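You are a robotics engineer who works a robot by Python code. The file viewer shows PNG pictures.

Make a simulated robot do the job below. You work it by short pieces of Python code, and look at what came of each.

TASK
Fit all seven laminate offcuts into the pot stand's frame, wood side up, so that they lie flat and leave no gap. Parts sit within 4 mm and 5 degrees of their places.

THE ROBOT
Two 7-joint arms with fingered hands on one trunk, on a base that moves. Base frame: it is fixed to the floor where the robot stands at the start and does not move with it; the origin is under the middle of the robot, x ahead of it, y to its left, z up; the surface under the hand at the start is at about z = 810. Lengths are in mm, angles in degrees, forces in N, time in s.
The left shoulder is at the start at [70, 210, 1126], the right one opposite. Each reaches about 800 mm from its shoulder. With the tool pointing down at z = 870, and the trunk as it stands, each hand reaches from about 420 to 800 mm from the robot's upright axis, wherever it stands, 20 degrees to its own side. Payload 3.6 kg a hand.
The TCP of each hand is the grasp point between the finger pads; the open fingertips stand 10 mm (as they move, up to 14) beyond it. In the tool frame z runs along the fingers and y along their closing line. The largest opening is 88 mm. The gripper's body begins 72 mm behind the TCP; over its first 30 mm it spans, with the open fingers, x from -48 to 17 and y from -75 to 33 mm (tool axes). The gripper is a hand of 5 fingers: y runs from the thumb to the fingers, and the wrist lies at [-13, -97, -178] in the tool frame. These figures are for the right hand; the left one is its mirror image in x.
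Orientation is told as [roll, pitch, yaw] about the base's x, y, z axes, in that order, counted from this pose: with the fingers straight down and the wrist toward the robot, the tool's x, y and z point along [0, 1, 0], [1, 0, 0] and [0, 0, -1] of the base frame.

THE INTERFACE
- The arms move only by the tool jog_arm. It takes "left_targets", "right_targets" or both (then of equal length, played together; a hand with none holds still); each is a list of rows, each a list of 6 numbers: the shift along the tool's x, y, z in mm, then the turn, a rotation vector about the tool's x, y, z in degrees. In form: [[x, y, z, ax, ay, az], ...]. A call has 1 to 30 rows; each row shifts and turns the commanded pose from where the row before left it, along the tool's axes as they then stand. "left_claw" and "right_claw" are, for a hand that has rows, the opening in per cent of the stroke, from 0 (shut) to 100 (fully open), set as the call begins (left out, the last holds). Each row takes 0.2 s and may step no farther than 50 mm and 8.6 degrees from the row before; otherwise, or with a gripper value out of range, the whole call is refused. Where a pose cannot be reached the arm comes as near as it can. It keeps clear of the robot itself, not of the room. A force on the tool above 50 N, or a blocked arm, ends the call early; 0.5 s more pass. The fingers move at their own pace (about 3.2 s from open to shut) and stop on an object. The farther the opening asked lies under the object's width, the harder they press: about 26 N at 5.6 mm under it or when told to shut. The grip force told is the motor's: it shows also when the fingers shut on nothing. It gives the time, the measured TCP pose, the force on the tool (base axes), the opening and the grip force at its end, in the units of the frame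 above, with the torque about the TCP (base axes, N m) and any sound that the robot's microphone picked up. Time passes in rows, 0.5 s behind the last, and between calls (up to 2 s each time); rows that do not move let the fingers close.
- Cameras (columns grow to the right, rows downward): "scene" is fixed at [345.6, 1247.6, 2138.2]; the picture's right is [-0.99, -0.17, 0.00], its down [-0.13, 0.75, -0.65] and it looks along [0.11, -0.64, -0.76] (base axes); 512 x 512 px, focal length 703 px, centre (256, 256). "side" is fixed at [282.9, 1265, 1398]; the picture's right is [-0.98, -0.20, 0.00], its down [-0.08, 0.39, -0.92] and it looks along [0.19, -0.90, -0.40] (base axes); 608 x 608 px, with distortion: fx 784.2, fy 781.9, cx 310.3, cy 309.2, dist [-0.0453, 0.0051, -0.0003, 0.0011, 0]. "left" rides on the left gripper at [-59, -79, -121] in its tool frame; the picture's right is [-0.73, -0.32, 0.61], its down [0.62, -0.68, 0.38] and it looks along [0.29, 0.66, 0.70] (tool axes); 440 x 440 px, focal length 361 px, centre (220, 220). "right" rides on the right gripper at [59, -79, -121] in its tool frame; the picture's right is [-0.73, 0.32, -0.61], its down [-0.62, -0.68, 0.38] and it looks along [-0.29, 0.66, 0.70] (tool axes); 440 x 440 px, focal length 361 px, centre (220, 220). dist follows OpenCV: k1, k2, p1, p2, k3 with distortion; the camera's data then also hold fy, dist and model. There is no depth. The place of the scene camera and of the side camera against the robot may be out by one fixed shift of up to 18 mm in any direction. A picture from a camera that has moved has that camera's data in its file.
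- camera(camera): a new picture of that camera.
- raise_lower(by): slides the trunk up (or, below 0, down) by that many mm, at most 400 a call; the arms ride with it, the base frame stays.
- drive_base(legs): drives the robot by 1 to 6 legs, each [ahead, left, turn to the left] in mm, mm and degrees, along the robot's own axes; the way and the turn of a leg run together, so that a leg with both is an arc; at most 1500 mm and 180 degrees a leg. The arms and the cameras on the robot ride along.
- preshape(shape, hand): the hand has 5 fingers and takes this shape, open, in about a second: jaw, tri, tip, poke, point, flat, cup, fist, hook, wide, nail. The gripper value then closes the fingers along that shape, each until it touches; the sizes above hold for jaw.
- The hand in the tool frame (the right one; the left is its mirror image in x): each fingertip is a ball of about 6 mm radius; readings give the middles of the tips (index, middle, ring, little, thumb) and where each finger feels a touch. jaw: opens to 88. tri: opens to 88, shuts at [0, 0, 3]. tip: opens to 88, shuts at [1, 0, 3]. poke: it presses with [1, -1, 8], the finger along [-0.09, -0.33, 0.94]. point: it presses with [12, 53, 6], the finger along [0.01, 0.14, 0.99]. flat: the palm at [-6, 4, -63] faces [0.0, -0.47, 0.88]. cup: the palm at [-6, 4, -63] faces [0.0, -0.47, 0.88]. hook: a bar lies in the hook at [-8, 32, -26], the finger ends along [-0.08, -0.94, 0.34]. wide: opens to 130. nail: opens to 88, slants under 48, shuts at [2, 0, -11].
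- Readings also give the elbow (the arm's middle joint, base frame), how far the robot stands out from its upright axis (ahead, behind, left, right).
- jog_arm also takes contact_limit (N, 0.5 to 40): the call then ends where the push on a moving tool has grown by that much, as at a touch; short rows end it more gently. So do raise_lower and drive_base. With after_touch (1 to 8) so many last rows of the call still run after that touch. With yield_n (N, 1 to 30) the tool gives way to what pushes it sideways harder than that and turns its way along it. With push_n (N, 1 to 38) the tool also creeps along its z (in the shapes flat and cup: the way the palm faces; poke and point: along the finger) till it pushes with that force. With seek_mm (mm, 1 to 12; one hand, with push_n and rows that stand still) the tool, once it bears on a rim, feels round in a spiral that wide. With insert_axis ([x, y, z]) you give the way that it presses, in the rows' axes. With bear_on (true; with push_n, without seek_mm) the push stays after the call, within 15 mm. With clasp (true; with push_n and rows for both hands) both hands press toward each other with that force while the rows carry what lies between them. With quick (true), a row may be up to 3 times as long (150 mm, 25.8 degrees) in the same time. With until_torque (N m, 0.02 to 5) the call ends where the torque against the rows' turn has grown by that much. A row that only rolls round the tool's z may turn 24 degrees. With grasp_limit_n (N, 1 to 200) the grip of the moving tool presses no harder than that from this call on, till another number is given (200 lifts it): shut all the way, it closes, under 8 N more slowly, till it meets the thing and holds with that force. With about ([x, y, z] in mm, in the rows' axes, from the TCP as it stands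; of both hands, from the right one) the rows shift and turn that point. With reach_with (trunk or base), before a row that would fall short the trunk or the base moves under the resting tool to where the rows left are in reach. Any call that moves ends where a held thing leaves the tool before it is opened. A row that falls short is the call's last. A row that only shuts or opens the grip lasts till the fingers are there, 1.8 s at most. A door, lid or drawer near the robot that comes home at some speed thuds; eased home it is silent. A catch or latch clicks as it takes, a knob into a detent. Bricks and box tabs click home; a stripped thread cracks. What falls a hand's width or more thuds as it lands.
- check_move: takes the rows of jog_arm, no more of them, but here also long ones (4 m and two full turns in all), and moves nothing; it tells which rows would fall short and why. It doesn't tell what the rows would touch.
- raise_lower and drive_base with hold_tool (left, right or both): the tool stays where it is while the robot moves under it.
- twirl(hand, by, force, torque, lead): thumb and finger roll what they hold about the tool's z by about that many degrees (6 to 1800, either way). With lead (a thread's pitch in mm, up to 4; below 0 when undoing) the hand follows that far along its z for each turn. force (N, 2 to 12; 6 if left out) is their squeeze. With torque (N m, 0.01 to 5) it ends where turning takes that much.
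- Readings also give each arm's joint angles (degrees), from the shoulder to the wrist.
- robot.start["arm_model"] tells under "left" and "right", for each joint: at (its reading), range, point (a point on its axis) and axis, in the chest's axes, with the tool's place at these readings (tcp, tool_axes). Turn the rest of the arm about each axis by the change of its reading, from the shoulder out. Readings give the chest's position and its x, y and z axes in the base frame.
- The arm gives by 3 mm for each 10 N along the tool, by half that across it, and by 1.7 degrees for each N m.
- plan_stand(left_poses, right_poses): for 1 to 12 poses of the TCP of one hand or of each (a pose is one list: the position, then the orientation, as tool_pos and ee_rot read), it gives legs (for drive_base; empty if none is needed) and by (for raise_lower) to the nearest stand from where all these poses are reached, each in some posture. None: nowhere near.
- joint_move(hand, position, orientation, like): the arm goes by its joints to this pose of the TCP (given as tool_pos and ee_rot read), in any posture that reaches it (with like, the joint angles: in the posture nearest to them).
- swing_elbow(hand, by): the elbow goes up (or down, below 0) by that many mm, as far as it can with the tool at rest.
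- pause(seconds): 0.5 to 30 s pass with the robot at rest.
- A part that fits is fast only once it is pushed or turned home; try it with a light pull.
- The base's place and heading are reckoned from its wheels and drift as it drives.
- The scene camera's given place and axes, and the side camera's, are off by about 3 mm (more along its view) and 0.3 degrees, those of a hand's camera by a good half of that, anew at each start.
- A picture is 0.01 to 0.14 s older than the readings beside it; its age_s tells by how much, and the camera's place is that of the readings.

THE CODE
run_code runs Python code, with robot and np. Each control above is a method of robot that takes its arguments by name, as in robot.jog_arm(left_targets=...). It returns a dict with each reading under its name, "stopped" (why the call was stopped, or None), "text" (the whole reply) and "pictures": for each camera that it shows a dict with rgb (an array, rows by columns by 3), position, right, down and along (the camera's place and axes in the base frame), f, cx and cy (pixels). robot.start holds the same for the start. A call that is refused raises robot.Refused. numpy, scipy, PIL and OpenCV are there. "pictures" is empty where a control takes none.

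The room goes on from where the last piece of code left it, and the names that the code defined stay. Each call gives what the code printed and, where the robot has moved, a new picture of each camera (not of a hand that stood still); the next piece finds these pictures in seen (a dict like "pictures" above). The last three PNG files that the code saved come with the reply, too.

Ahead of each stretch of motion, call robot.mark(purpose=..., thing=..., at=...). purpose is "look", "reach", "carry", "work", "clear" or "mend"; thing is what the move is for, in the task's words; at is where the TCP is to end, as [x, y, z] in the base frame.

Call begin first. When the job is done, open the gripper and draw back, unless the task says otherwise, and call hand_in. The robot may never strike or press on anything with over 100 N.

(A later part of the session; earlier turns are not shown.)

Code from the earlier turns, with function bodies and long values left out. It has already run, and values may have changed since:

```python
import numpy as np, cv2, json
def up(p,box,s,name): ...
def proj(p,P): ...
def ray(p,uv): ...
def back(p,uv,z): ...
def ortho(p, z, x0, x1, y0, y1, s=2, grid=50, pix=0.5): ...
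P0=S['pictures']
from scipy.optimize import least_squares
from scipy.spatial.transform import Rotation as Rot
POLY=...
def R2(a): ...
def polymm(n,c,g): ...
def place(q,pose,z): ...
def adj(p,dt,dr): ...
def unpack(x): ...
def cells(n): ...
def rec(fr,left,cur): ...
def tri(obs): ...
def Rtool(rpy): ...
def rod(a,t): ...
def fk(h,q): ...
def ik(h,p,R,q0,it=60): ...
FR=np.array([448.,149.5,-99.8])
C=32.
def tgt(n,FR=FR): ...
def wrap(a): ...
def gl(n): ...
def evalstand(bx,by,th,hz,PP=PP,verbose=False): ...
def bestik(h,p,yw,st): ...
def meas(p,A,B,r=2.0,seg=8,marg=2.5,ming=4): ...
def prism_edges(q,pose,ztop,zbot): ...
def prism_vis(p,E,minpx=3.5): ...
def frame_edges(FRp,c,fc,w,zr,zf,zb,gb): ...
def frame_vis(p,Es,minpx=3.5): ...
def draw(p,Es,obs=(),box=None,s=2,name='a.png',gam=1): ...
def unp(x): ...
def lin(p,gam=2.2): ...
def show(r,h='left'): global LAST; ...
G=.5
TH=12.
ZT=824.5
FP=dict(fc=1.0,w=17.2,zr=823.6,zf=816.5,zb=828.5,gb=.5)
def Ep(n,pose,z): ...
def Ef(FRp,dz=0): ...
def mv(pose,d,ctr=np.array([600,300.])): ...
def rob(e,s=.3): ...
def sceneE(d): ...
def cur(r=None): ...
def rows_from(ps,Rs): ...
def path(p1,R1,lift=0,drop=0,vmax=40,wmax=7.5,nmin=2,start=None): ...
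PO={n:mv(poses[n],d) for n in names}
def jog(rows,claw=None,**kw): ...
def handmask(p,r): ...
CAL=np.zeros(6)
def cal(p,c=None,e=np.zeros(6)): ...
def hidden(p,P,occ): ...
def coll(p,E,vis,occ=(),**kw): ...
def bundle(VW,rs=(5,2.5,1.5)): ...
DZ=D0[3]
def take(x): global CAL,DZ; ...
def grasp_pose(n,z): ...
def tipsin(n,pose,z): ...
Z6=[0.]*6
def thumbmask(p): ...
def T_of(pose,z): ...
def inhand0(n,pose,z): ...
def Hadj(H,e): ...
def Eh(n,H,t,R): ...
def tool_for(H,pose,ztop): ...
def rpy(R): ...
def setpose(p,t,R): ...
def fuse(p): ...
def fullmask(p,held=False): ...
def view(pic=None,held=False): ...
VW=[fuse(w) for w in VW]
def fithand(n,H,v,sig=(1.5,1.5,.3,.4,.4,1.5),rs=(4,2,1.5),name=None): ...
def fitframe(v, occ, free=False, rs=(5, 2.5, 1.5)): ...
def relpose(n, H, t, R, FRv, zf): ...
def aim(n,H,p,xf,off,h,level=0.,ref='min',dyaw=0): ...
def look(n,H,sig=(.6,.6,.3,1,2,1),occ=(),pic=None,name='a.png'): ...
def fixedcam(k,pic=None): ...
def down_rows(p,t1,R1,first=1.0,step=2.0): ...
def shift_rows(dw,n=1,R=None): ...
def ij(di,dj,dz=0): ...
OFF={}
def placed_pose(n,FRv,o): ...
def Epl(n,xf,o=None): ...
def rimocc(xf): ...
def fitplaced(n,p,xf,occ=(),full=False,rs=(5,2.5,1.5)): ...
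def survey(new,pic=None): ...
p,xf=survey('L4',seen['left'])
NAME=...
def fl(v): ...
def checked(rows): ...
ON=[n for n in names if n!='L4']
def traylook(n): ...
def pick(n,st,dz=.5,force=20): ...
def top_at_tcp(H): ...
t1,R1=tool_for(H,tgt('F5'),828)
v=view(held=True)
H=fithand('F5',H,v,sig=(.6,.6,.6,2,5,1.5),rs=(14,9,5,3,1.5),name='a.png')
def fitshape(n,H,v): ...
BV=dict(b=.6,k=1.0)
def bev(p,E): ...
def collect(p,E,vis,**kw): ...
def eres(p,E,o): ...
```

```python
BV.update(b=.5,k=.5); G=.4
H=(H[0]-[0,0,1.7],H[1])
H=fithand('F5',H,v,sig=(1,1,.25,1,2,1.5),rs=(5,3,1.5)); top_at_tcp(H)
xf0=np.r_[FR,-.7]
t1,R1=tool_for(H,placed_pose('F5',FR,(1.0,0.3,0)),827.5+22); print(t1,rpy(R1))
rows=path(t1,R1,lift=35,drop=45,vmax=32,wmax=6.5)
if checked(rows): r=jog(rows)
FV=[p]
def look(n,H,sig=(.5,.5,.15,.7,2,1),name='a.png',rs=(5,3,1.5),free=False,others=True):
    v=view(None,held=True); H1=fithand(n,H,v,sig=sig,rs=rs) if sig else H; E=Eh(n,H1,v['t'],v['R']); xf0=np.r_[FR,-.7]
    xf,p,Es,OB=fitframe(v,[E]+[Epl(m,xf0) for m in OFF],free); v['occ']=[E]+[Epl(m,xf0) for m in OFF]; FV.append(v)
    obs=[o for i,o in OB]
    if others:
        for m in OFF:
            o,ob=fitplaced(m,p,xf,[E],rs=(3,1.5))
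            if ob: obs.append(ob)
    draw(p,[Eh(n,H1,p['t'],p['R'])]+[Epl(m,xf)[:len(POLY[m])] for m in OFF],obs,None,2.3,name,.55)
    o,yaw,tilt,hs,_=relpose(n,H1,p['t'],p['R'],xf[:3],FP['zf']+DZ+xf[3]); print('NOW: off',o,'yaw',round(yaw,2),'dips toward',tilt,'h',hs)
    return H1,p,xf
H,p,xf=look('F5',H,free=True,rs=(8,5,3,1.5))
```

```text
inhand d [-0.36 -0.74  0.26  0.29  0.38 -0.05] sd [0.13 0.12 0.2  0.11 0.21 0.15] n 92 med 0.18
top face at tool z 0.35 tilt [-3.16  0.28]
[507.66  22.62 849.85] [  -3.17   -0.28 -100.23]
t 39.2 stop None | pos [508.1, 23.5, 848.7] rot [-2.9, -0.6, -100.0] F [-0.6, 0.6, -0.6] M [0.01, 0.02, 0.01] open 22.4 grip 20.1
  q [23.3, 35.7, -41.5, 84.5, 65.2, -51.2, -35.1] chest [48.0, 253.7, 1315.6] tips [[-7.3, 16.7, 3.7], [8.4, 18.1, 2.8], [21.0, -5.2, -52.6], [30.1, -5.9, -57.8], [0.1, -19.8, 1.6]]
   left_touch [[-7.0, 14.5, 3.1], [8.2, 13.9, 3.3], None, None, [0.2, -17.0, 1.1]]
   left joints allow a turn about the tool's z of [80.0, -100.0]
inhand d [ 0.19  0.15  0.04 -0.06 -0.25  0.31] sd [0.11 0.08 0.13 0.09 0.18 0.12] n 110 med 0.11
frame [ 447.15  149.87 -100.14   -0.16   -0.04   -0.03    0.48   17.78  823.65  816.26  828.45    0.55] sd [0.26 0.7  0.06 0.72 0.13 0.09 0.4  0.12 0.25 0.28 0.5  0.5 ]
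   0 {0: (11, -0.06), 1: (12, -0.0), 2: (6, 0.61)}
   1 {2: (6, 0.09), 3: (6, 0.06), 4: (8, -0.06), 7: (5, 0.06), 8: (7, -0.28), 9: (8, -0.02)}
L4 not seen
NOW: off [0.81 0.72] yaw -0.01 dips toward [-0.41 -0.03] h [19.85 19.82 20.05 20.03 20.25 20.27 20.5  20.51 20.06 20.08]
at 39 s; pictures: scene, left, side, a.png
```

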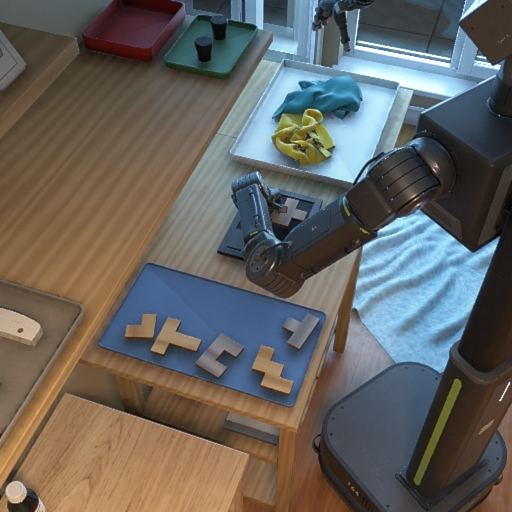

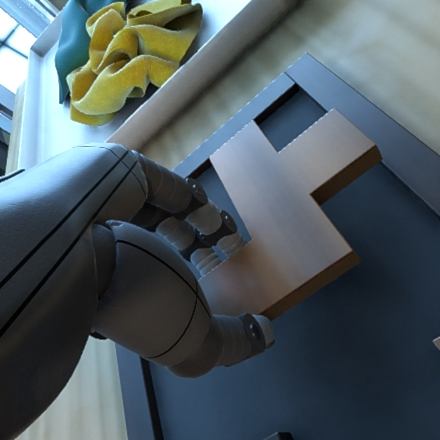

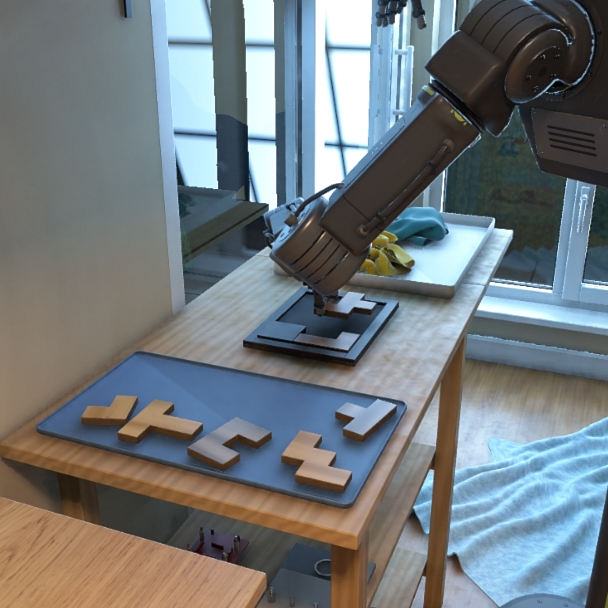

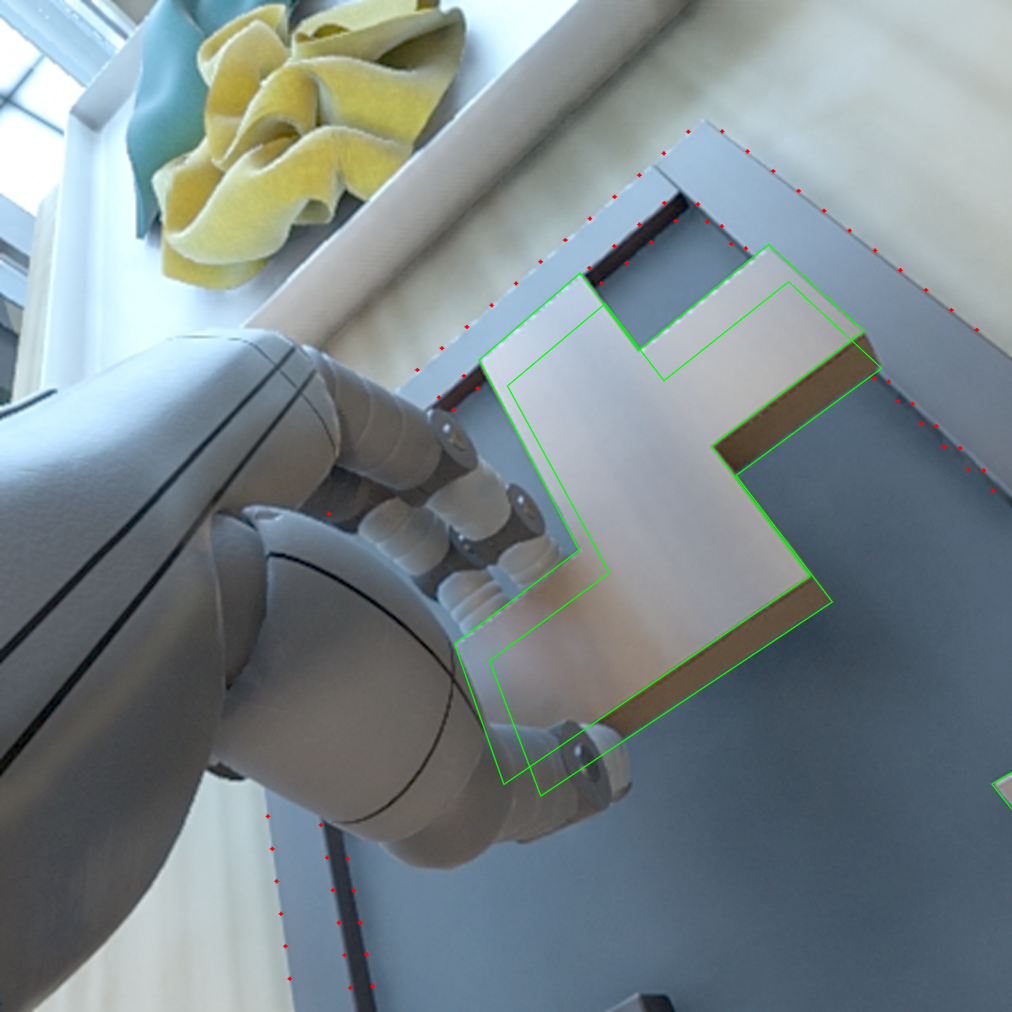

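```python
def framebundle(views):
    keys=list(FP); nv=len(views); x0=np.r_[FR,[FP[k] for k in keys],np.zeros(6*nv),CAL]; x=x0.copy()
    sg=np.r_[3,3,1,1,1,1,1,1,1,np.tile([.35]*3+[.12]*3,nv),.4,.3,1e-3,.06,.06,.1]
    def un(x):
        q=dict(zip(keys,x[3:9])); ps=[]
        for i,v in enumerate(views):
            e=x[9+6*i:15+6*i]; ps.append(cal(setpose(v,v['t']+e[:3],Rot.from_rotvec(np.radians(e[3:])).as_matrix()@v['R']),x[-6:]))
        return ps,frame_edges(x[:3],C,q['fc'],q['w'],q['zr']+DZ,q['zf']+DZ,q['zb']+DZ,q['gb'])
    for r_ in (4,2,1.5):
        ps,Es=un(x); OB=[(k,i,coll(p,Es[i],vs,p.get('occ',[])+[Es[2]],r=r_,seg=14,ming=.3)) for k,p in enumerate(ps) for i,vs in enumerate(frame_vis(p,Es))]; OB=[a for a in OB if a[2]]
        def f(x):
            ps,Es=un(x); return np.r_[rob(np.concatenate([eres(ps[k],Es[i],o) for k,i,o in OB]),max(.35,r_/5)),(x-x0)/sg]
        sol=least_squares(f,x,max_nfev=20); x=sol.x
    sd=np.sqrt(np.diag(np.linalg.inv(sol.jac.T@sol.jac))); print(keys,x[:9],sd[:9],'cal',x[-6:]); return x
FV[0]['occ']=[Epl('L4',xf0)]
xx=framebundle(FV)
def framemove():
    for k in ('scene','side'):
        out=[]
        for pic in (P0[k],None):
            q=fixedcam(k,pic); E=Ef(FR,DZ)[0]; o=coll(q,E,[0,1,2,3],r=2); e=eres(q,E,o); out.append([np.median(e[o[0]==j]) for j in range(4)])
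        print(k,np.array(out[1])-out[0])
framemove()
```

```text
['fc', 'w', 'zr', 'zf', 'zb', 'gb'] [ 446.76  149.66 -100.03    0.58   17.77  823.5   816.29  827.98    0.49] [0.46 0.39 0.14 0.25 0.07 0.46 0.48 0.53 0.21] cal [ 0.68 -0.09  0.22  0.01 -0.04  0.01]
scene [-0.52  0.09 -0.15 -0.  ]
side [0.   0.08 0.   0.01]
at 39 s; pictures: none, as the robot has not moved
```

```python
FP.update(fc=.55,w=17.8,zr=823.47,zf=816.27,zb=828.15,gb=.5); G=.45; FR[:]=xx[:3]; CAL=xx[-6:].copy()
H,p,xf=look('F5',H,others=False)
t1,R1=aim('F5',H,p,xf,(0.8,.6),3.0,level=1)
r=jog(path(t1,R1,vmax=4,start=(p['t'],p['R']))+[Z6],contact_limit=3)
H,p,xf=look('F5',H,others=False)
```

```text
inhand d [ 0.03  0.14  0.07 -0.08 -0.07  0.07] sd [0.11 0.08 0.13 0.09 0.19 0.13] n 110 med 0.12
frame [ 447.08  149.65 -100.15   -0.11   -0.02   -0.05    0.55   17.8   823.47  816.27  828.15    0.5 ] sd [0.18 0.39 0.06 0.1  0.12 0.08 0.   0.   0.   0.   0.   0.  ]
   0 {0: (11, -0.07), 1: (12, -0.01), 2: (6, 0.44)}
   1 {2: (6, 0.23), 3: (6, 0.1), 4: (8, -0.05), 7: (5, -0.01), 8: (7, -0.48), 9: (8, -0.05)}
NOW: off [0.69 0.75] yaw -0.07 dips toward [-0.47  0.02] h [20.04 20.07 20.33 20.35 20.6  20.59 20.86 20.84 20.31 20.3 ]
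now: off [0.69 0.75] yaw -0.07 dips toward [-0.47  0.02] h [20.04 20.07 20.33 20.35 20.6  20.59 20.86 20.84 20.31 20.3 ] tcp [507.59  23.34 848.56]
aim [507.38  23.24 831.37] [ -2.84  -0.11 -99.9 ] move [ -0.21  -0.1  -17.18] h [3. 3. 3. 3. 3. 3. 3. 3. 3. 3.]
t 40.8 stop None | pos [507.4, 22.3, 833.2] rot [-3.3, 0.0, -100.0] F [0.1, -0.1, 0.2] M [-0.01, -0.02, 0.08] open 22.4 grip 20.2
  q [23.4, 34.1, -42.0, 80.8, 65.7, -50.1, -37.6] chest [48.0, 253.5, 1315.6] tips [[-7.3, 16.7, 3.7], [8.4, 18.1, 2.8], [21.0, -5.2, -52.6], [31.5, -6.1, -58.7], [0.1, -19.8, 1.6]]
   left_touch [[-6.2, 13.6, 2.6], [8.2, 13.7, 3.1], None, None, [-0.3, -17.3, 2.0]]
   left joints allow a turn about the tool's z of [70.0, -100.0]
inhand d [-0.03  0.11  0.11 -0.08  0.04  0.06] sd [0.1  0.08 0.12 0.09 0.18 0.12] n 103 med 0.12
frame [ 446.74  149.27 -100.05    0.89   -0.03   -0.05    0.55   17.8   823.47  816.27  828.15    0.5 ] sd [0.15 0.35 0.05 0.08 0.11 0.07 0.   0.   0.   0.   0.   0.  ]
   0 {0: (12, -0.06), 1: (13, 0.01), 2: (6, 0.5)}
   1 {2: (7, 0.25), 3: (11, 0.23), 4: (13, -0.14), 7: (7, -0.05), 8: (10, -0.38), 9: (8, 0.04)}
NOW: off [0.76 0.83] yaw -0.19 dips toward [-0.04  0.33] h [3.02 3.38 3.4  3.59 3.61 3.42 3.45 3.27 3.23 3.04]
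at 41 s; pictures: scene, left, side, a.png
```

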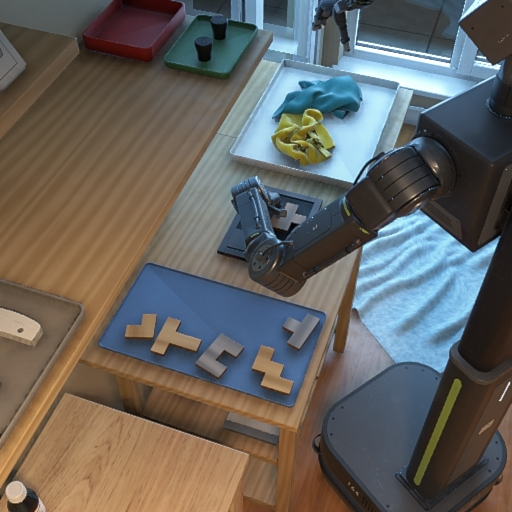

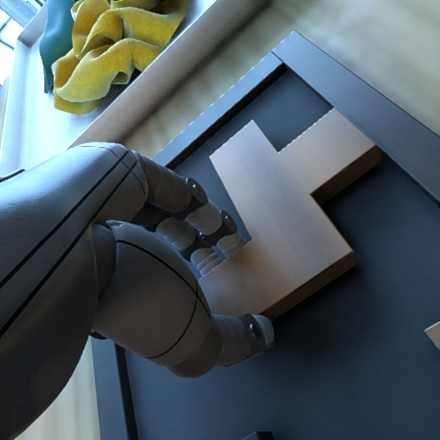

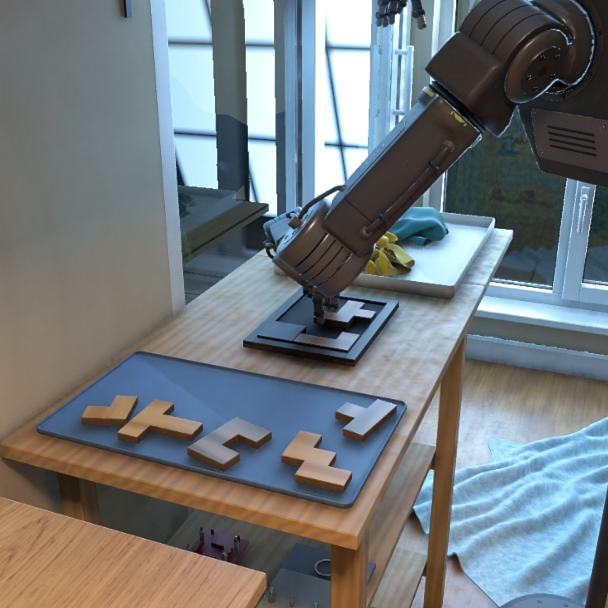

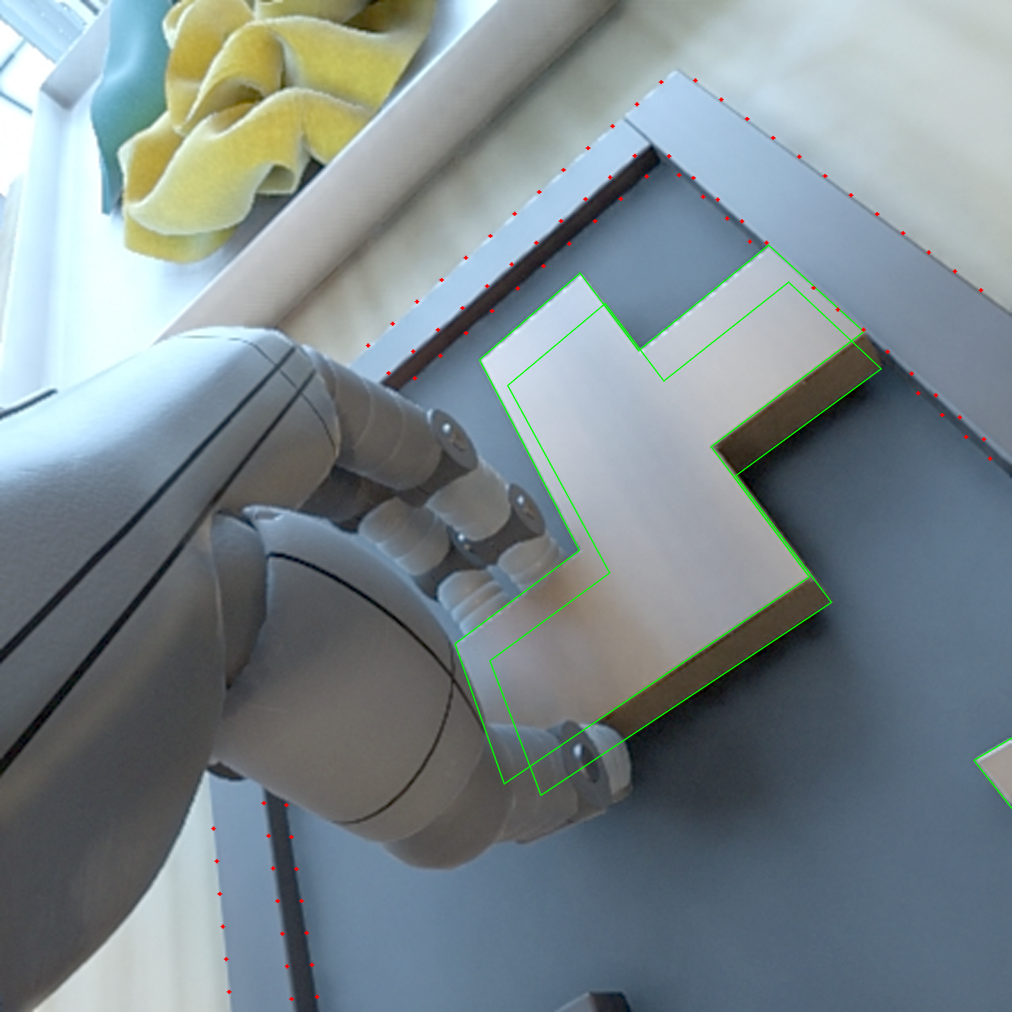

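```python
t1,R1=aim('F5',H,p,xf,(0.7,-.1),0.3,level=1)
r=jog(path(t1,R1,vmax=2,start=(p['t'],p['R']))+[Z6]*2,contact_limit=3)
H,p,xf=look('F5',H,others=False)
```

```text
now: off [0.76 0.83] yaw -0.19 dips toward [-0.04  0.33] h [3.02 3.38 3.4  3.59 3.61 3.42 3.45 3.27 3.23 3.04] tcp [507.65  22.93 832.6 ]
aim [506.63  23.28 829.78] [ -2.89  -0.03 -99.75] move [-1.02  0.35 -2.82] h [0.3 0.3 0.3 0.3 0.3 0.3 0.3 0.3 0.3 0.3]
t 41.8 stop None | pos [507.2, 23.1, 829.9] rot [-2.8, 0.0, -99.9] F [0.4, 0.5, -0.1] M [0.01, -0.03, 0.0] open 22.1 grip 20.0
  q [23.4, 33.9, -42.2, 80.6, 65.1, -49.8, -37.5] chest [48.0, 253.5, 1315.6] tips [[-7.7, 16.4, 2.7], [6.4, 17.9, 2.6], [20.9, -4.3, -54.6], [31.2, -4.5, -59.0], [0.8, -19.7, 1.2]]
   left_mean force [0.58, 0.5, -0.62]
   left_touch [[-6.3, 13.6, 2.8], [7.3, 14.7, 3.2], None, None, [1.5, -17.4, 2.3]]
   right_mean force [-0.19, 0.0, 0.19]
   left joints allow a turn about the tool's z of [70.0, -100.0]
inhand d [ 0.15  0.17  0.04  0.26 -0.42  1.43] sd [0.09 0.08 0.12 0.09 0.17 0.12] n 95 med 0.1
frame [ 446.55  149.69 -100.03    0.15   -0.     -0.05    0.55   17.8   823.47  816.27  828.15    0.5 ] sd [0.16 0.35 0.05 0.08 0.11 0.07 0.   0.   0.   0.   0.   0.  ]
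   0 {0: (12, -0.03), 1: (13, -0.02), 2: (6, 0.54)}
   1 {2: (6, 0.26), 3: (11, 0.26), 4: (13, -0.09), 7: (7, -0.04), 8: (11, -0.37), 9: (9, 0.01)}
NOW: off [0.33 0.63] yaw -1.66 dips toward [0.31 0.29] h [0.97 1.3  1.14 1.31 1.14 0.98 0.81 0.65 0.98 0.81]
at 42 s; pictures: scene, side, a.png
```

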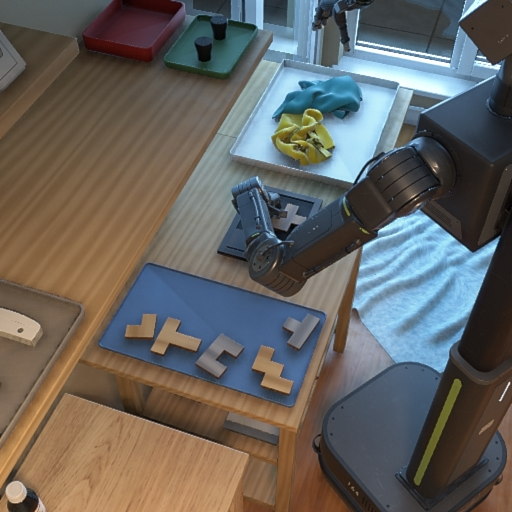

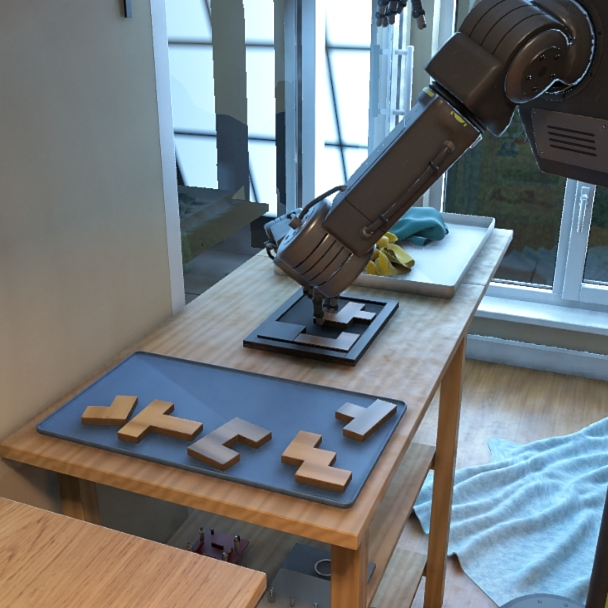

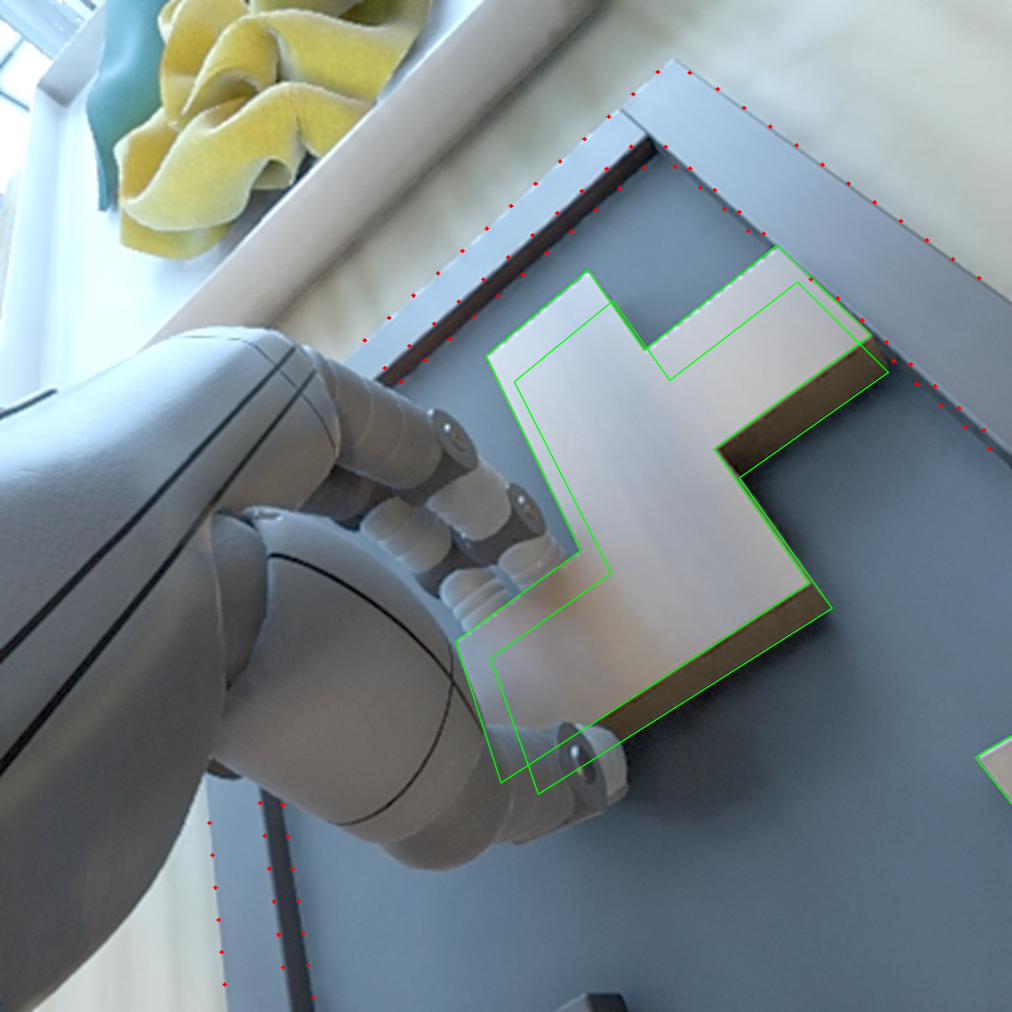

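```python
t1,R1=aim('F5',H,p,xf,(0.7,0.0),-0.1,level=.5)
r=jog(path(t1,R1,vmax=2,start=(p['t'],p['R']))+[Z6]*2,contact_limit=3)
H,p,xf=look('F5',H,others=False)
```

```text
now: off [0.33 0.63] yaw -1.66 dips toward [0.31 0.29] h [0.97 1.3  1.14 1.31 1.14 0.98 0.81 0.65 0.98 0.81] tcp [507.77  22.93 829.75]
aim [506.48  23.91 828.72] [ -2.62  -0.22 -98.29] move [-1.3   0.98 -1.02] h [-0.1   0.06  0.06  0.15  0.15  0.07  0.07 -0.01 -0.02 -0.1 ]
t 42.8 stop None | pos [505.8, 24.1, 828.9] rot [-2.7, -0.5, -98.3] F [-0.5, 0.6, -0.4] M [-0.01, -0.03, -0.01] open 22.1 grip 20.0
  q [22.2, 34.2, -41.7, 81.9, 63.7, -48.6, -35.3] chest [47.9, 253.5, 1315.6] tips [[-7.7, 16.4, 2.7], [6.4, 17.9, 2.6], [20.9, -4.3, -54.6], [31.2, -4.5, -59.0], [0.4, -20.0, 2.0]]
   left_mean force [0.3, -0.09, -0.53]
   left_touch [[-6.8, 14.1, 2.7], [6.5, 14.8, 3.6], None, None, [0.0, -17.3, 1.6]]
   right_mean force [0.06, 0.03, -0.11]
   left joints allow a turn about the tool's z of [70.0, -100.0]
inhand d [-0.17  0.1   0.11 -0.03 -0.11 -0.72] sd [0.1  0.08 0.12 0.09 0.18 0.13] n 90 med 0.12
frame [ 446.75  150.36 -100.07   -0.07    0.     -0.03    0.55   17.8   823.47  816.27  828.15    0.5 ] sd [0.14 0.36 0.05 0.08 0.11 0.07 0.   0.   0.   0.   0.   0.  ]
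   0 {0: (12, -0.04), 1: (14, -0.0), 2: (5, 0.62)}
   1 {2: (7, 0.19), 3: (11, 0.29), 4: (10, -0.11), 7: (6, -0.08), 8: (11, -0.29), 9: (9, -0.05)}
NOW: off [ 1.77 -0.45] yaw 0.74 dips toward [-0.22  0.3 ] h [0.5  0.84 0.96 1.13 1.24 1.07 1.19 1.03 0.79 0.62]
at 43 s; pictures: scene, side, a.png
```

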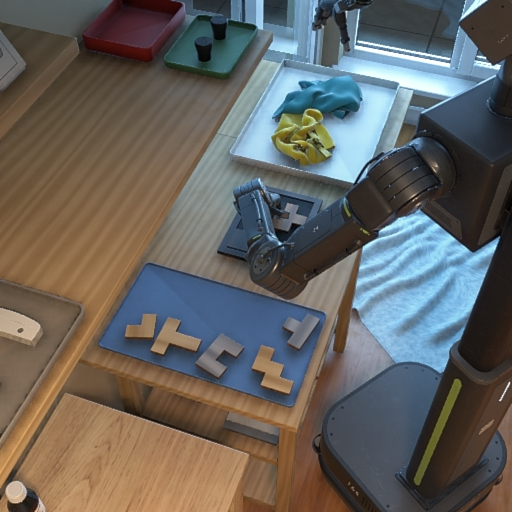

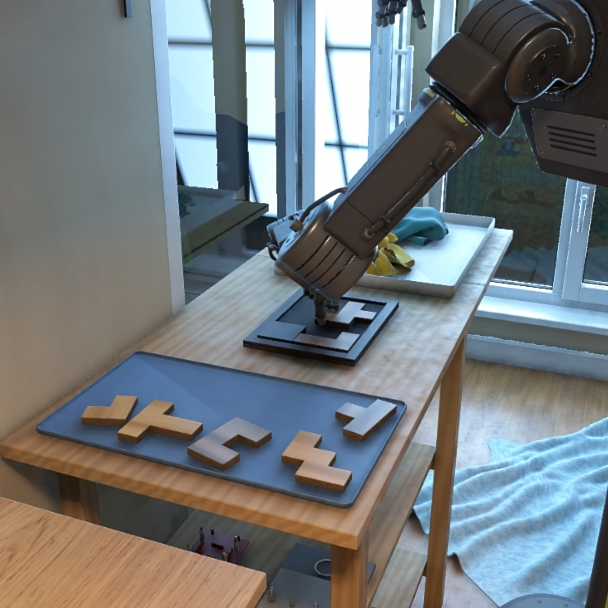

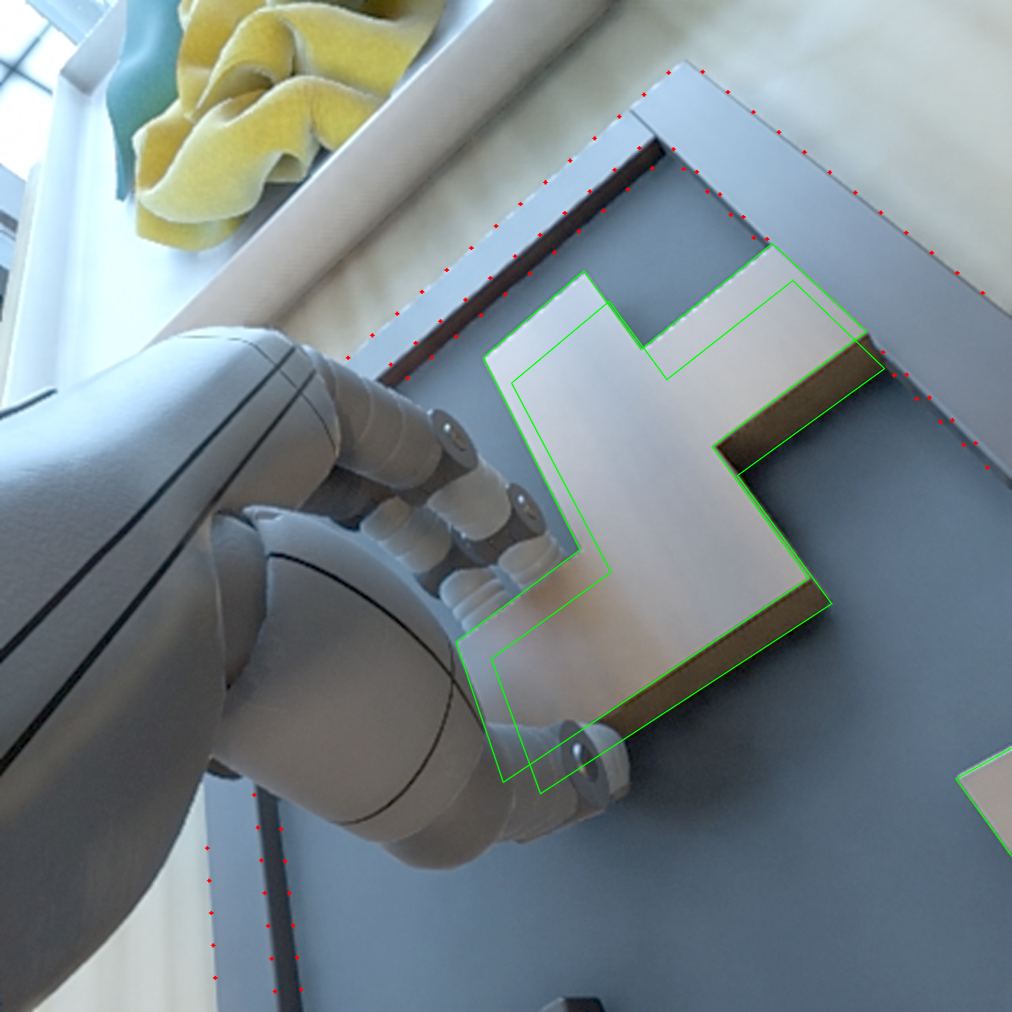

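```python
t1,R1=aim('F5',H,p,xf,(0.8,-0.1),-0.6,level=.5,dyaw=.3)
r=jog(path(t1,R1,vmax=2,start=(p['t'],p['R']))+[Z6]*2,contact_limit=3)
H,p,xf=look('F5',H,others=False)
o_,yaw_,_,hs_,_=relpose('F5',H,p['t'],p['R'],xf[:3],FP['zf']+DZ+xf[3])
def survey(new,pic=None,side=True):
    v=view(pic); xf0=np.r_[FR,0]; v['occ']=[Epl(n,xf0) for n in OFF]; FV.append(v)
    xf,p,Es,OB=fitframe(v,v['occ']); obs=[o for i,o in OB]
    fitplaced(new,p,xf,full=True); OFF[new],ob=fitplaced(new,p,xf); obs.append(ob)
    for n in OFF:
        if n!=new: obs.append(fitplaced(n,p,xf,rs=(3,1.5))[1])
    draw(p,[Epl(n,xf)[:len(POLY[n])] for n in OFF],[o for o in obs if o],None,2.3,'a.png',.55)
    if side: draw(fixedcam('side'),[],[],(235,280,405,375),6,'b.png',.7)
    return p,xf
if abs(o_[0]-.8)<.8 and abs(o_[1])<.6 and abs(yaw_)<.8:
    robot.mark(purpose='clear',thing=NAME['F5'],at=fl([t1[0],t1[1],860]))
    r=jog([Z6]*2,claw=50); OFF['F5']=np.r_[o_,yaw_]; p,xf=survey('F5',side=False)
```

```text
now: off [ 1.77 -0.45] yaw 0.74 dips toward [-0.22  0.3 ] h [0.5  0.84 0.96 1.13 1.24 1.07 1.19 1.03 0.79 0.62] tcp [505.87  24.17 829.32]
aim [506.53  24.73 828.12] [ -2.51  -0.22 -98.76] move [ 0.65  0.56 -1.2 ] h [-0.6  -0.43 -0.43 -0.34 -0.34 -0.43 -0.43 -0.51 -0.51 -0.6 ]
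t 43.8 stop None | pos [506.4, 24.4, 829.5] rot [-2.2, -0.3, -98.4] F [-0.4, -0.2, -0.5] M [-0.03, -0.02, 0.0] open 22.1 grip 20.0
  q [22.1, 34.3, -41.9, 82.1, 63.1, -48.3, -35.0] chest [47.9, 253.5, 1315.6] tips [[-7.7, 16.4, 2.7], [6.4, 17.9, 2.6], [20.9, -4.3, -54.6], [31.2, -4.5, -59.0], [0.4, -20.0, 2.0]]
   left_mean force [-0.39, -0.21, -0.65]
   left_touch [[-7.4, 14.4, 3.2], [7.4, 15.0, 3.4], None, None, [0.7, -16.9, 1.7]]
   right_mean force [0.23, -0.01, 0.01]
   left joints allow a turn about the tool's z of [70.0, -100.0]
inhand d [ 0.03  0.04  0.09 -0.27 -0.49 -0.05] sd [0.1  0.08 0.12 0.09 0.17 0.13] n 84 med 0.12
frame [ 447.44  149.79 -100.09    0.9     0.01    0.02    0.55   17.8   823.47  816.27  828.15    0.5 ] sd [0.13 0.36 0.05 0.08 0.11 0.07 0.   0.   0.   0.   0.   0.  ]
   0 {0: (12, -0.04), 1: (14, -0.01), 2: (5, 0.57)}
   1 {2: (7, 0.22), 3: (11, 0.31), 4: (11, -0.1), 7: (6, -0.06), 8: (11, -0.31), 9: (9, -0.04)}
NOW: off [ 1.14 -0.4 ] yaw 0.77 dips toward [-0.35  0.35] h [-0.73 -0.35 -0.15  0.04  0.23  0.04  0.23  0.04 -0.35 -0.54]
t 45.7 stop None | pos [506.8, 24.0, 829.3] rot [-2.2, -0.3, -98.4] F [-0.4, 1.1, -0.2] M [0.0, 0.0, -0.01] open 44.4 grip 0.1
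  q [22.2, 34.2, -41.9, 81.8, 63.2, -48.4, -35.2] chest [47.9, 253.5, 1315.6] tips [[-7.3, 27.7, 4.2], [7.1, 28.0, 3.1], [21.2, -6.2, -47.0], [29.6, -7.2, -53.0], [0.1, -28.8, 2.7]]
   left_mean force [-0.13, 0.01, 0.1]
   right_mean force [-0.03, 0.03, 0.08]
   left joints allow a turn about the tool's z of [70.0, -100.0]
frame [ 447.43  149.64 -100.11    0.93   -0.01    0.05    0.55   17.8   823.47  816.27  828.15    0.5 ] sd [0.14 0.36 0.05 0.08 0.11 0.07 0.   0.   0.   0.   0.   0.  ]
   0 {0: (12, -0.04), 1: (14, 0.01), 2: (5, 0.54)}
   1 {2: (6, 0.25), 3: (11, 0.25), 4: (10, -0.11), 7: (6, -0.06), 8: (11, -0.36), 9: (9, -0.02)}
F5 placed [ 0.85 -0.35  1.16 -0.34  0.63 -0.34] sd [0.13 0.07 0.15 0.17 0.13 0.23] n 76 med 0.14
F5 placed [ 0.5  -0.43  1.34] sd [0.03 0.05 0.07] n 75 med 0.23
L4 placed [ 0.57 -0.68 -0.14] sd [0.23 0.43 0.92] n 6 med 0.01
at 46 s; pictures: scene, left, side, a.png
```

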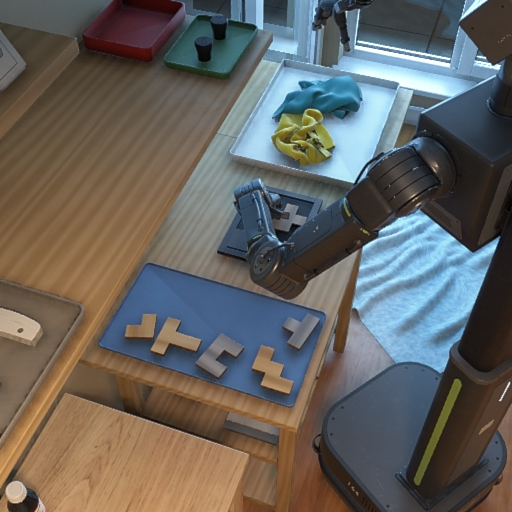

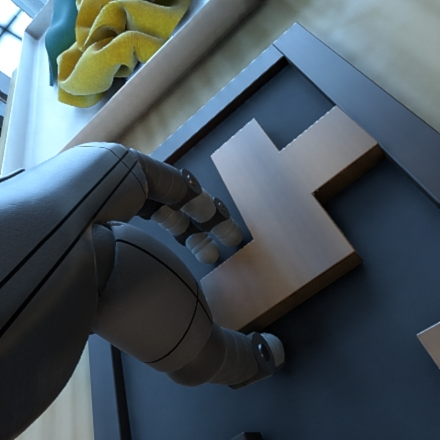

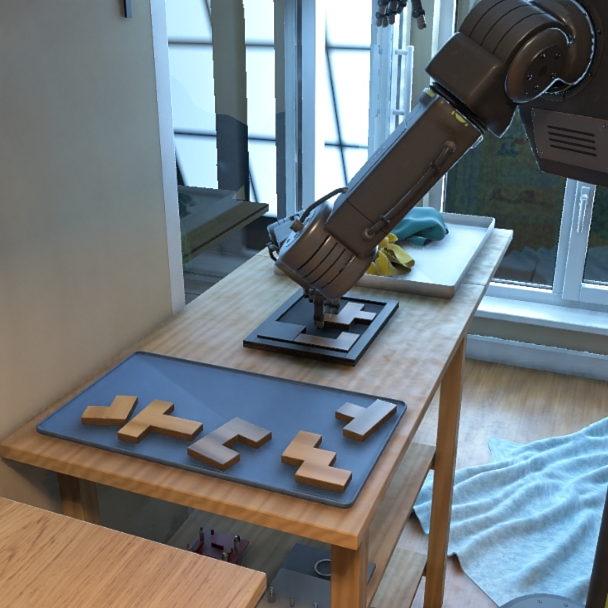

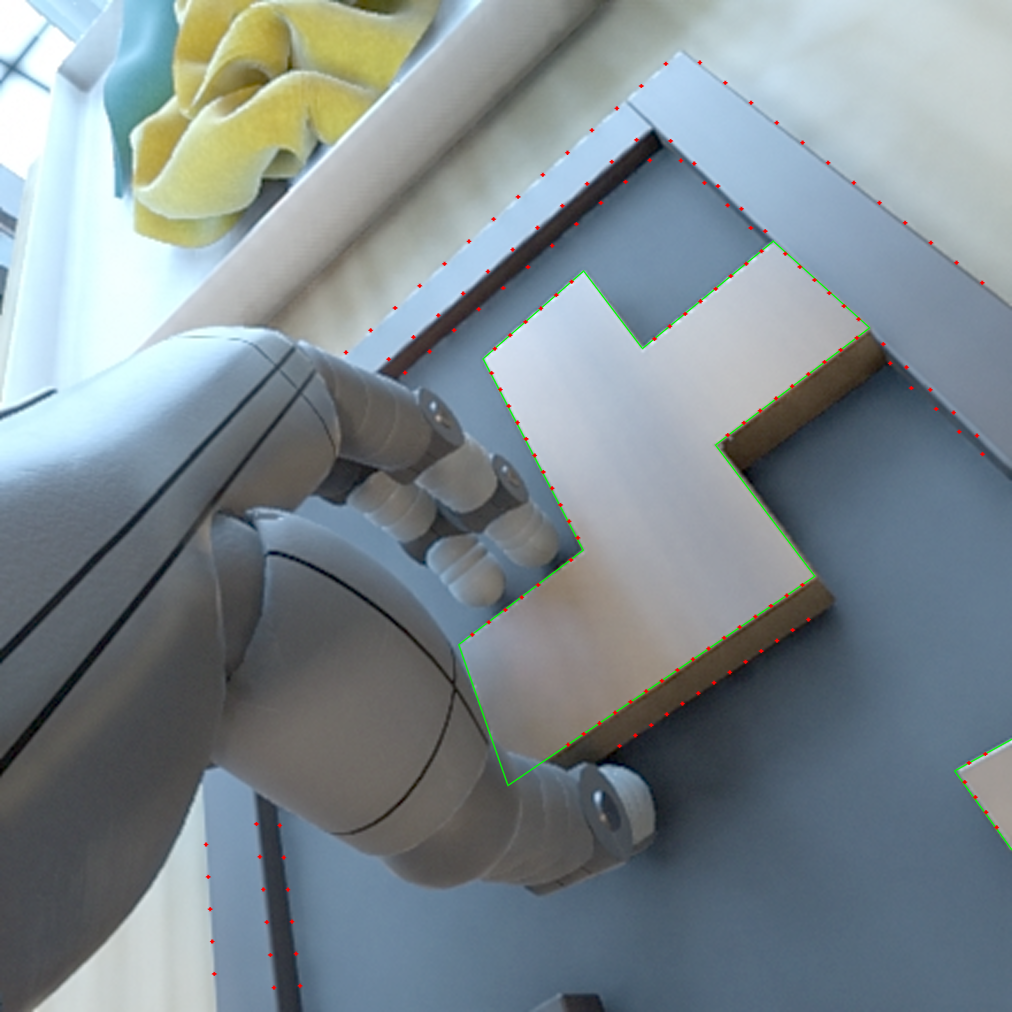

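```python
t_,_=cur()
robot.mark(purpose='work',thing=NAME['F5'],at=fl(t_+ij(7.5,6)))
r=jog(shift_rows(ij(6.2,4.8,.3),3)+[Z6]*2,contact_limit=3)
p,xf=survey('F5',side=False)
draw(p,[],[],(200,270,330,400),7,'b.png',.45)
```

```text
t 47.0 stop None | pos [509.9, 18.4, 829.1] rot [-2.2, -0.3, -98.4] F [-0.5, 1.6, 1.0] M [-0.01, -0.02, -0.01] open 43.6 grip 0.1
  q [23.4, 33.2, -42.0, 80.0, 63.6, -48.6, -36.1] chest [47.7, 253.8, 1315.6] tips [[-7.3, 27.7, 4.2], [6.6, 27.1, 4.1], [20.9, -6.1, -45.9], [30.2, -7.3, -52.5], [0.1, -28.8, 2.7]]
   left_mean force [-0.05, 0.5, 0.81]
   left_touch [None, [11.3, 27.0, 9.5], None, None, None]
   right_mean force [0.13, -0.1, 0.03]
   left joints allow a turn about the tool's z of [70.0, -100.0]
frame [ 446.05  149.82 -100.1     0.06   -0.03   -0.01    0.55   17.8   823.47  816.27  828.15    0.5 ] sd [0.16 0.34 0.06 0.08 0.12 0.07 0.   0.   0.   0.   0.   0.  ]
   0 {0: (11, -0.05), 1: (15, -0.02), 2: (6, 0.61)}
   1 {2: (6, 0.25), 3: (11, 0.25), 4: (13, -0.11), 7: (5, -0.04), 8: (11, -0.45), 9: (8, 0.0)}
F5 placed [ 0.46 -0.39  0.71  0.36  0.32 -0.16] sd [0.1  0.08 0.16 0.13 0.11 0.25] n 70 med 0.19
F5 placed [ 0.58 -0.39  0.95] sd [0.03 0.04 0.07] n 70 med 0.22
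L4 not seen
at 47 s; pictures: scene, left, side, a.png, b.png
```

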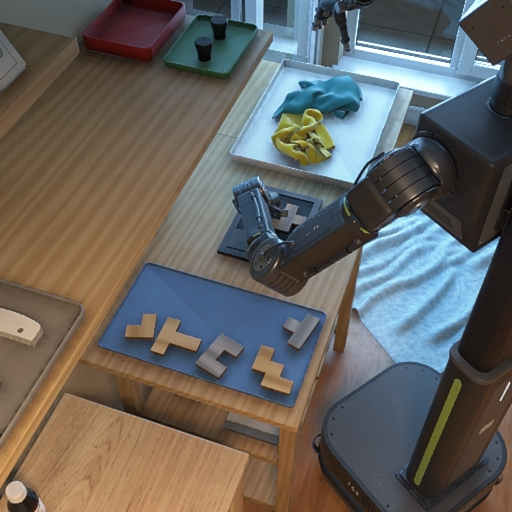

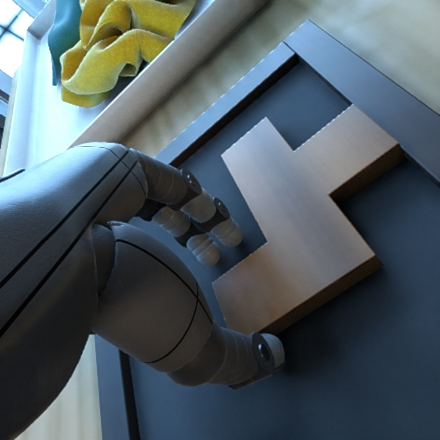

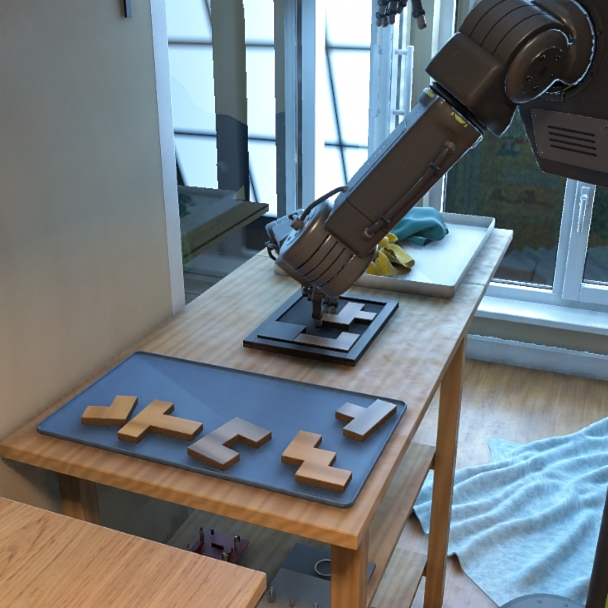

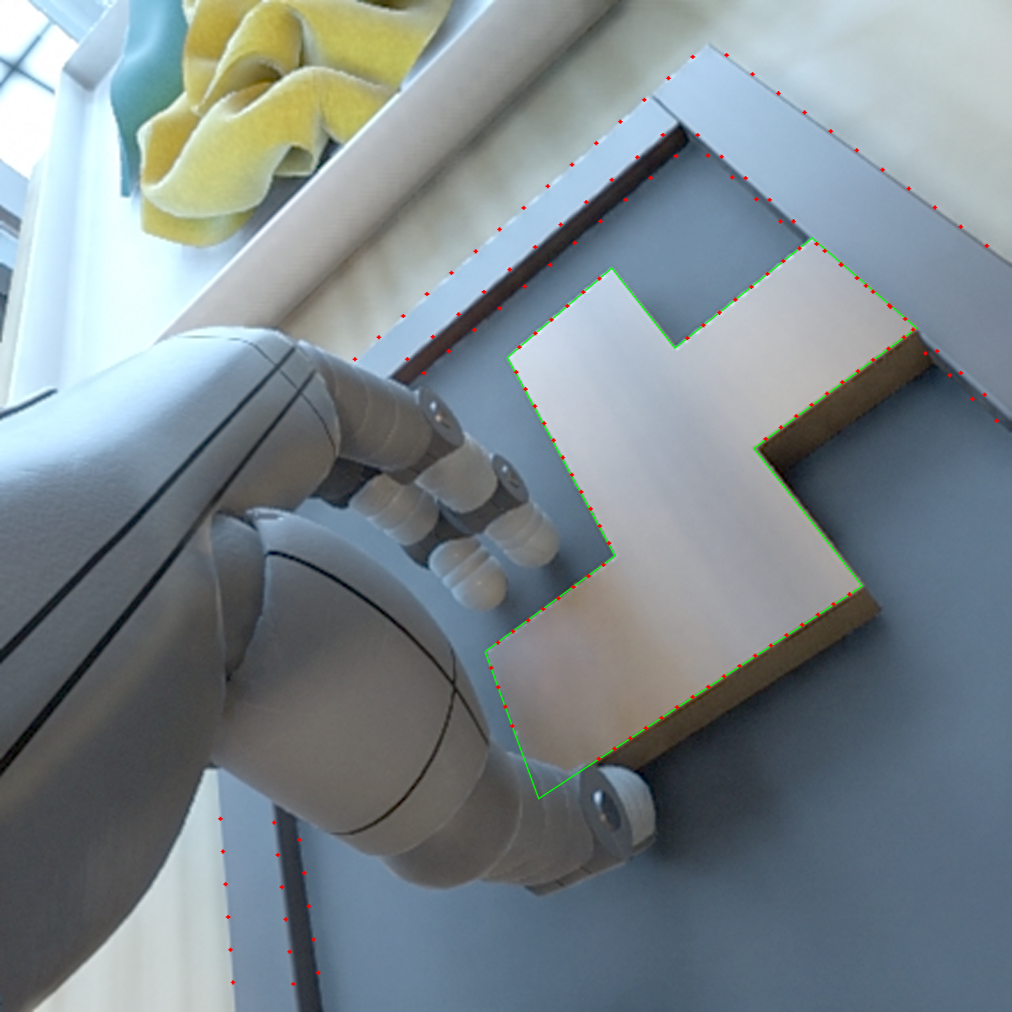

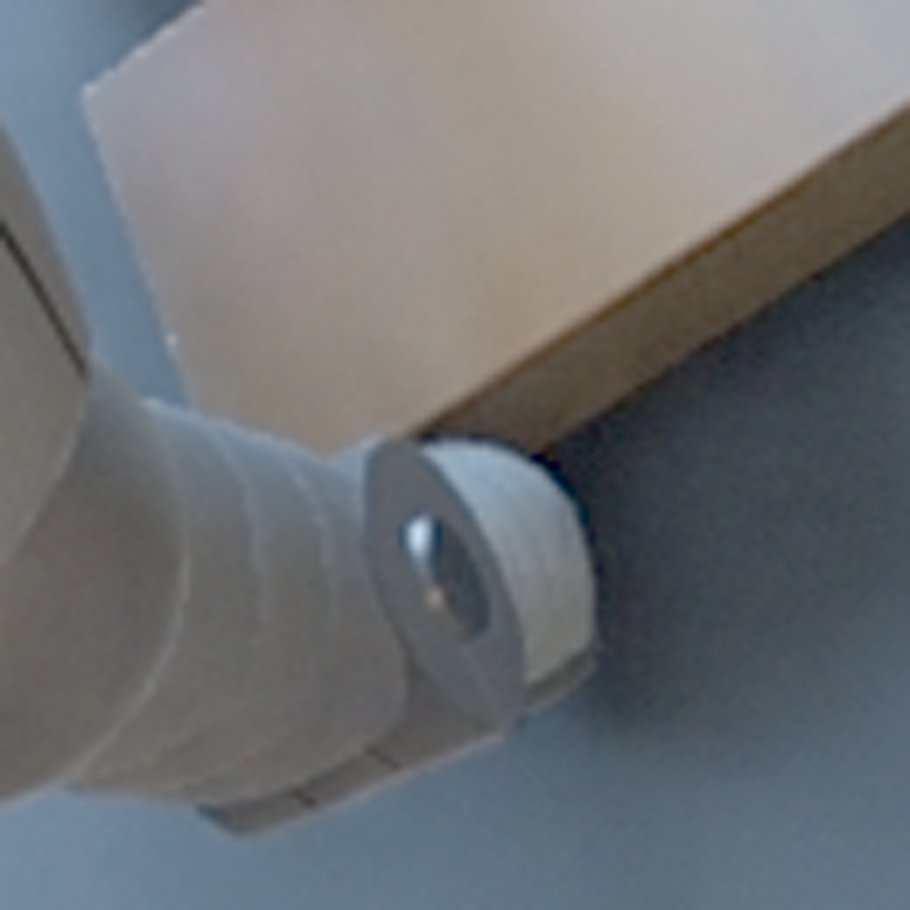

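```python
r=jog(shift_rows(ij(1.1,1.1,1.0),1)+[Z6]*2,contact_limit=3)
p,xf=survey('F5',side=False)
```

```text
t 47.8 stop None | pos [511.3, 15.7, 829.0] rot [-2.2, -0.3, -98.4] F [-0.3, 0.7, 0.1] M [-0.01, -0.01, -0.01] open 44.3 grip 0.1
  q [23.6, 33.1, -42.0, 79.9, 63.6, -48.8, -35.9] chest [48.0, 253.4, 1315.6] tips [[-7.3, 27.7, 4.2], [6.8, 29.5, 3.1], [20.9, -6.1, -45.9], [30.2, -7.3, -52.5], [0.1, -28.8, 2.7]]
   left_mean force [-0.01, -0.06, -0.03]
   right_mean force [0.04, -0.35, 0.2]
   left joints allow a turn about the tool's z of [70.0, -100.0]
frame [ 447.43  148.98 -100.16    0.1    -0.05    0.01    0.55   17.8   823.47  816.27  828.15    0.5 ] sd [0.18 0.34 0.06 0.08 0.11 0.07 0.   0.   0.   0.   0.   0.  ]
   0 {0: (11, -0.06), 1: (15, -0.02), 2: (6, 0.54)}
   1 {2: (6, 0.26), 3: (12, 0.22), 4: (8, -0.12), 7: (5, -0.04), 8: (11, -0.44), 9: (7, -0.03)}
F5 placed [ 1.07 -0.3  -0.18  0.25  0.4  -0.19] sd [0.08 0.07 0.15 0.11 0.11 0.24] n 83 med 0.19
F5 placed [ 1.11 -0.31  0.02] sd [0.03 0.04 0.06] n 82 med 0.24
L4 not seen
at 48 s; pictures: scene, side, a.png
```

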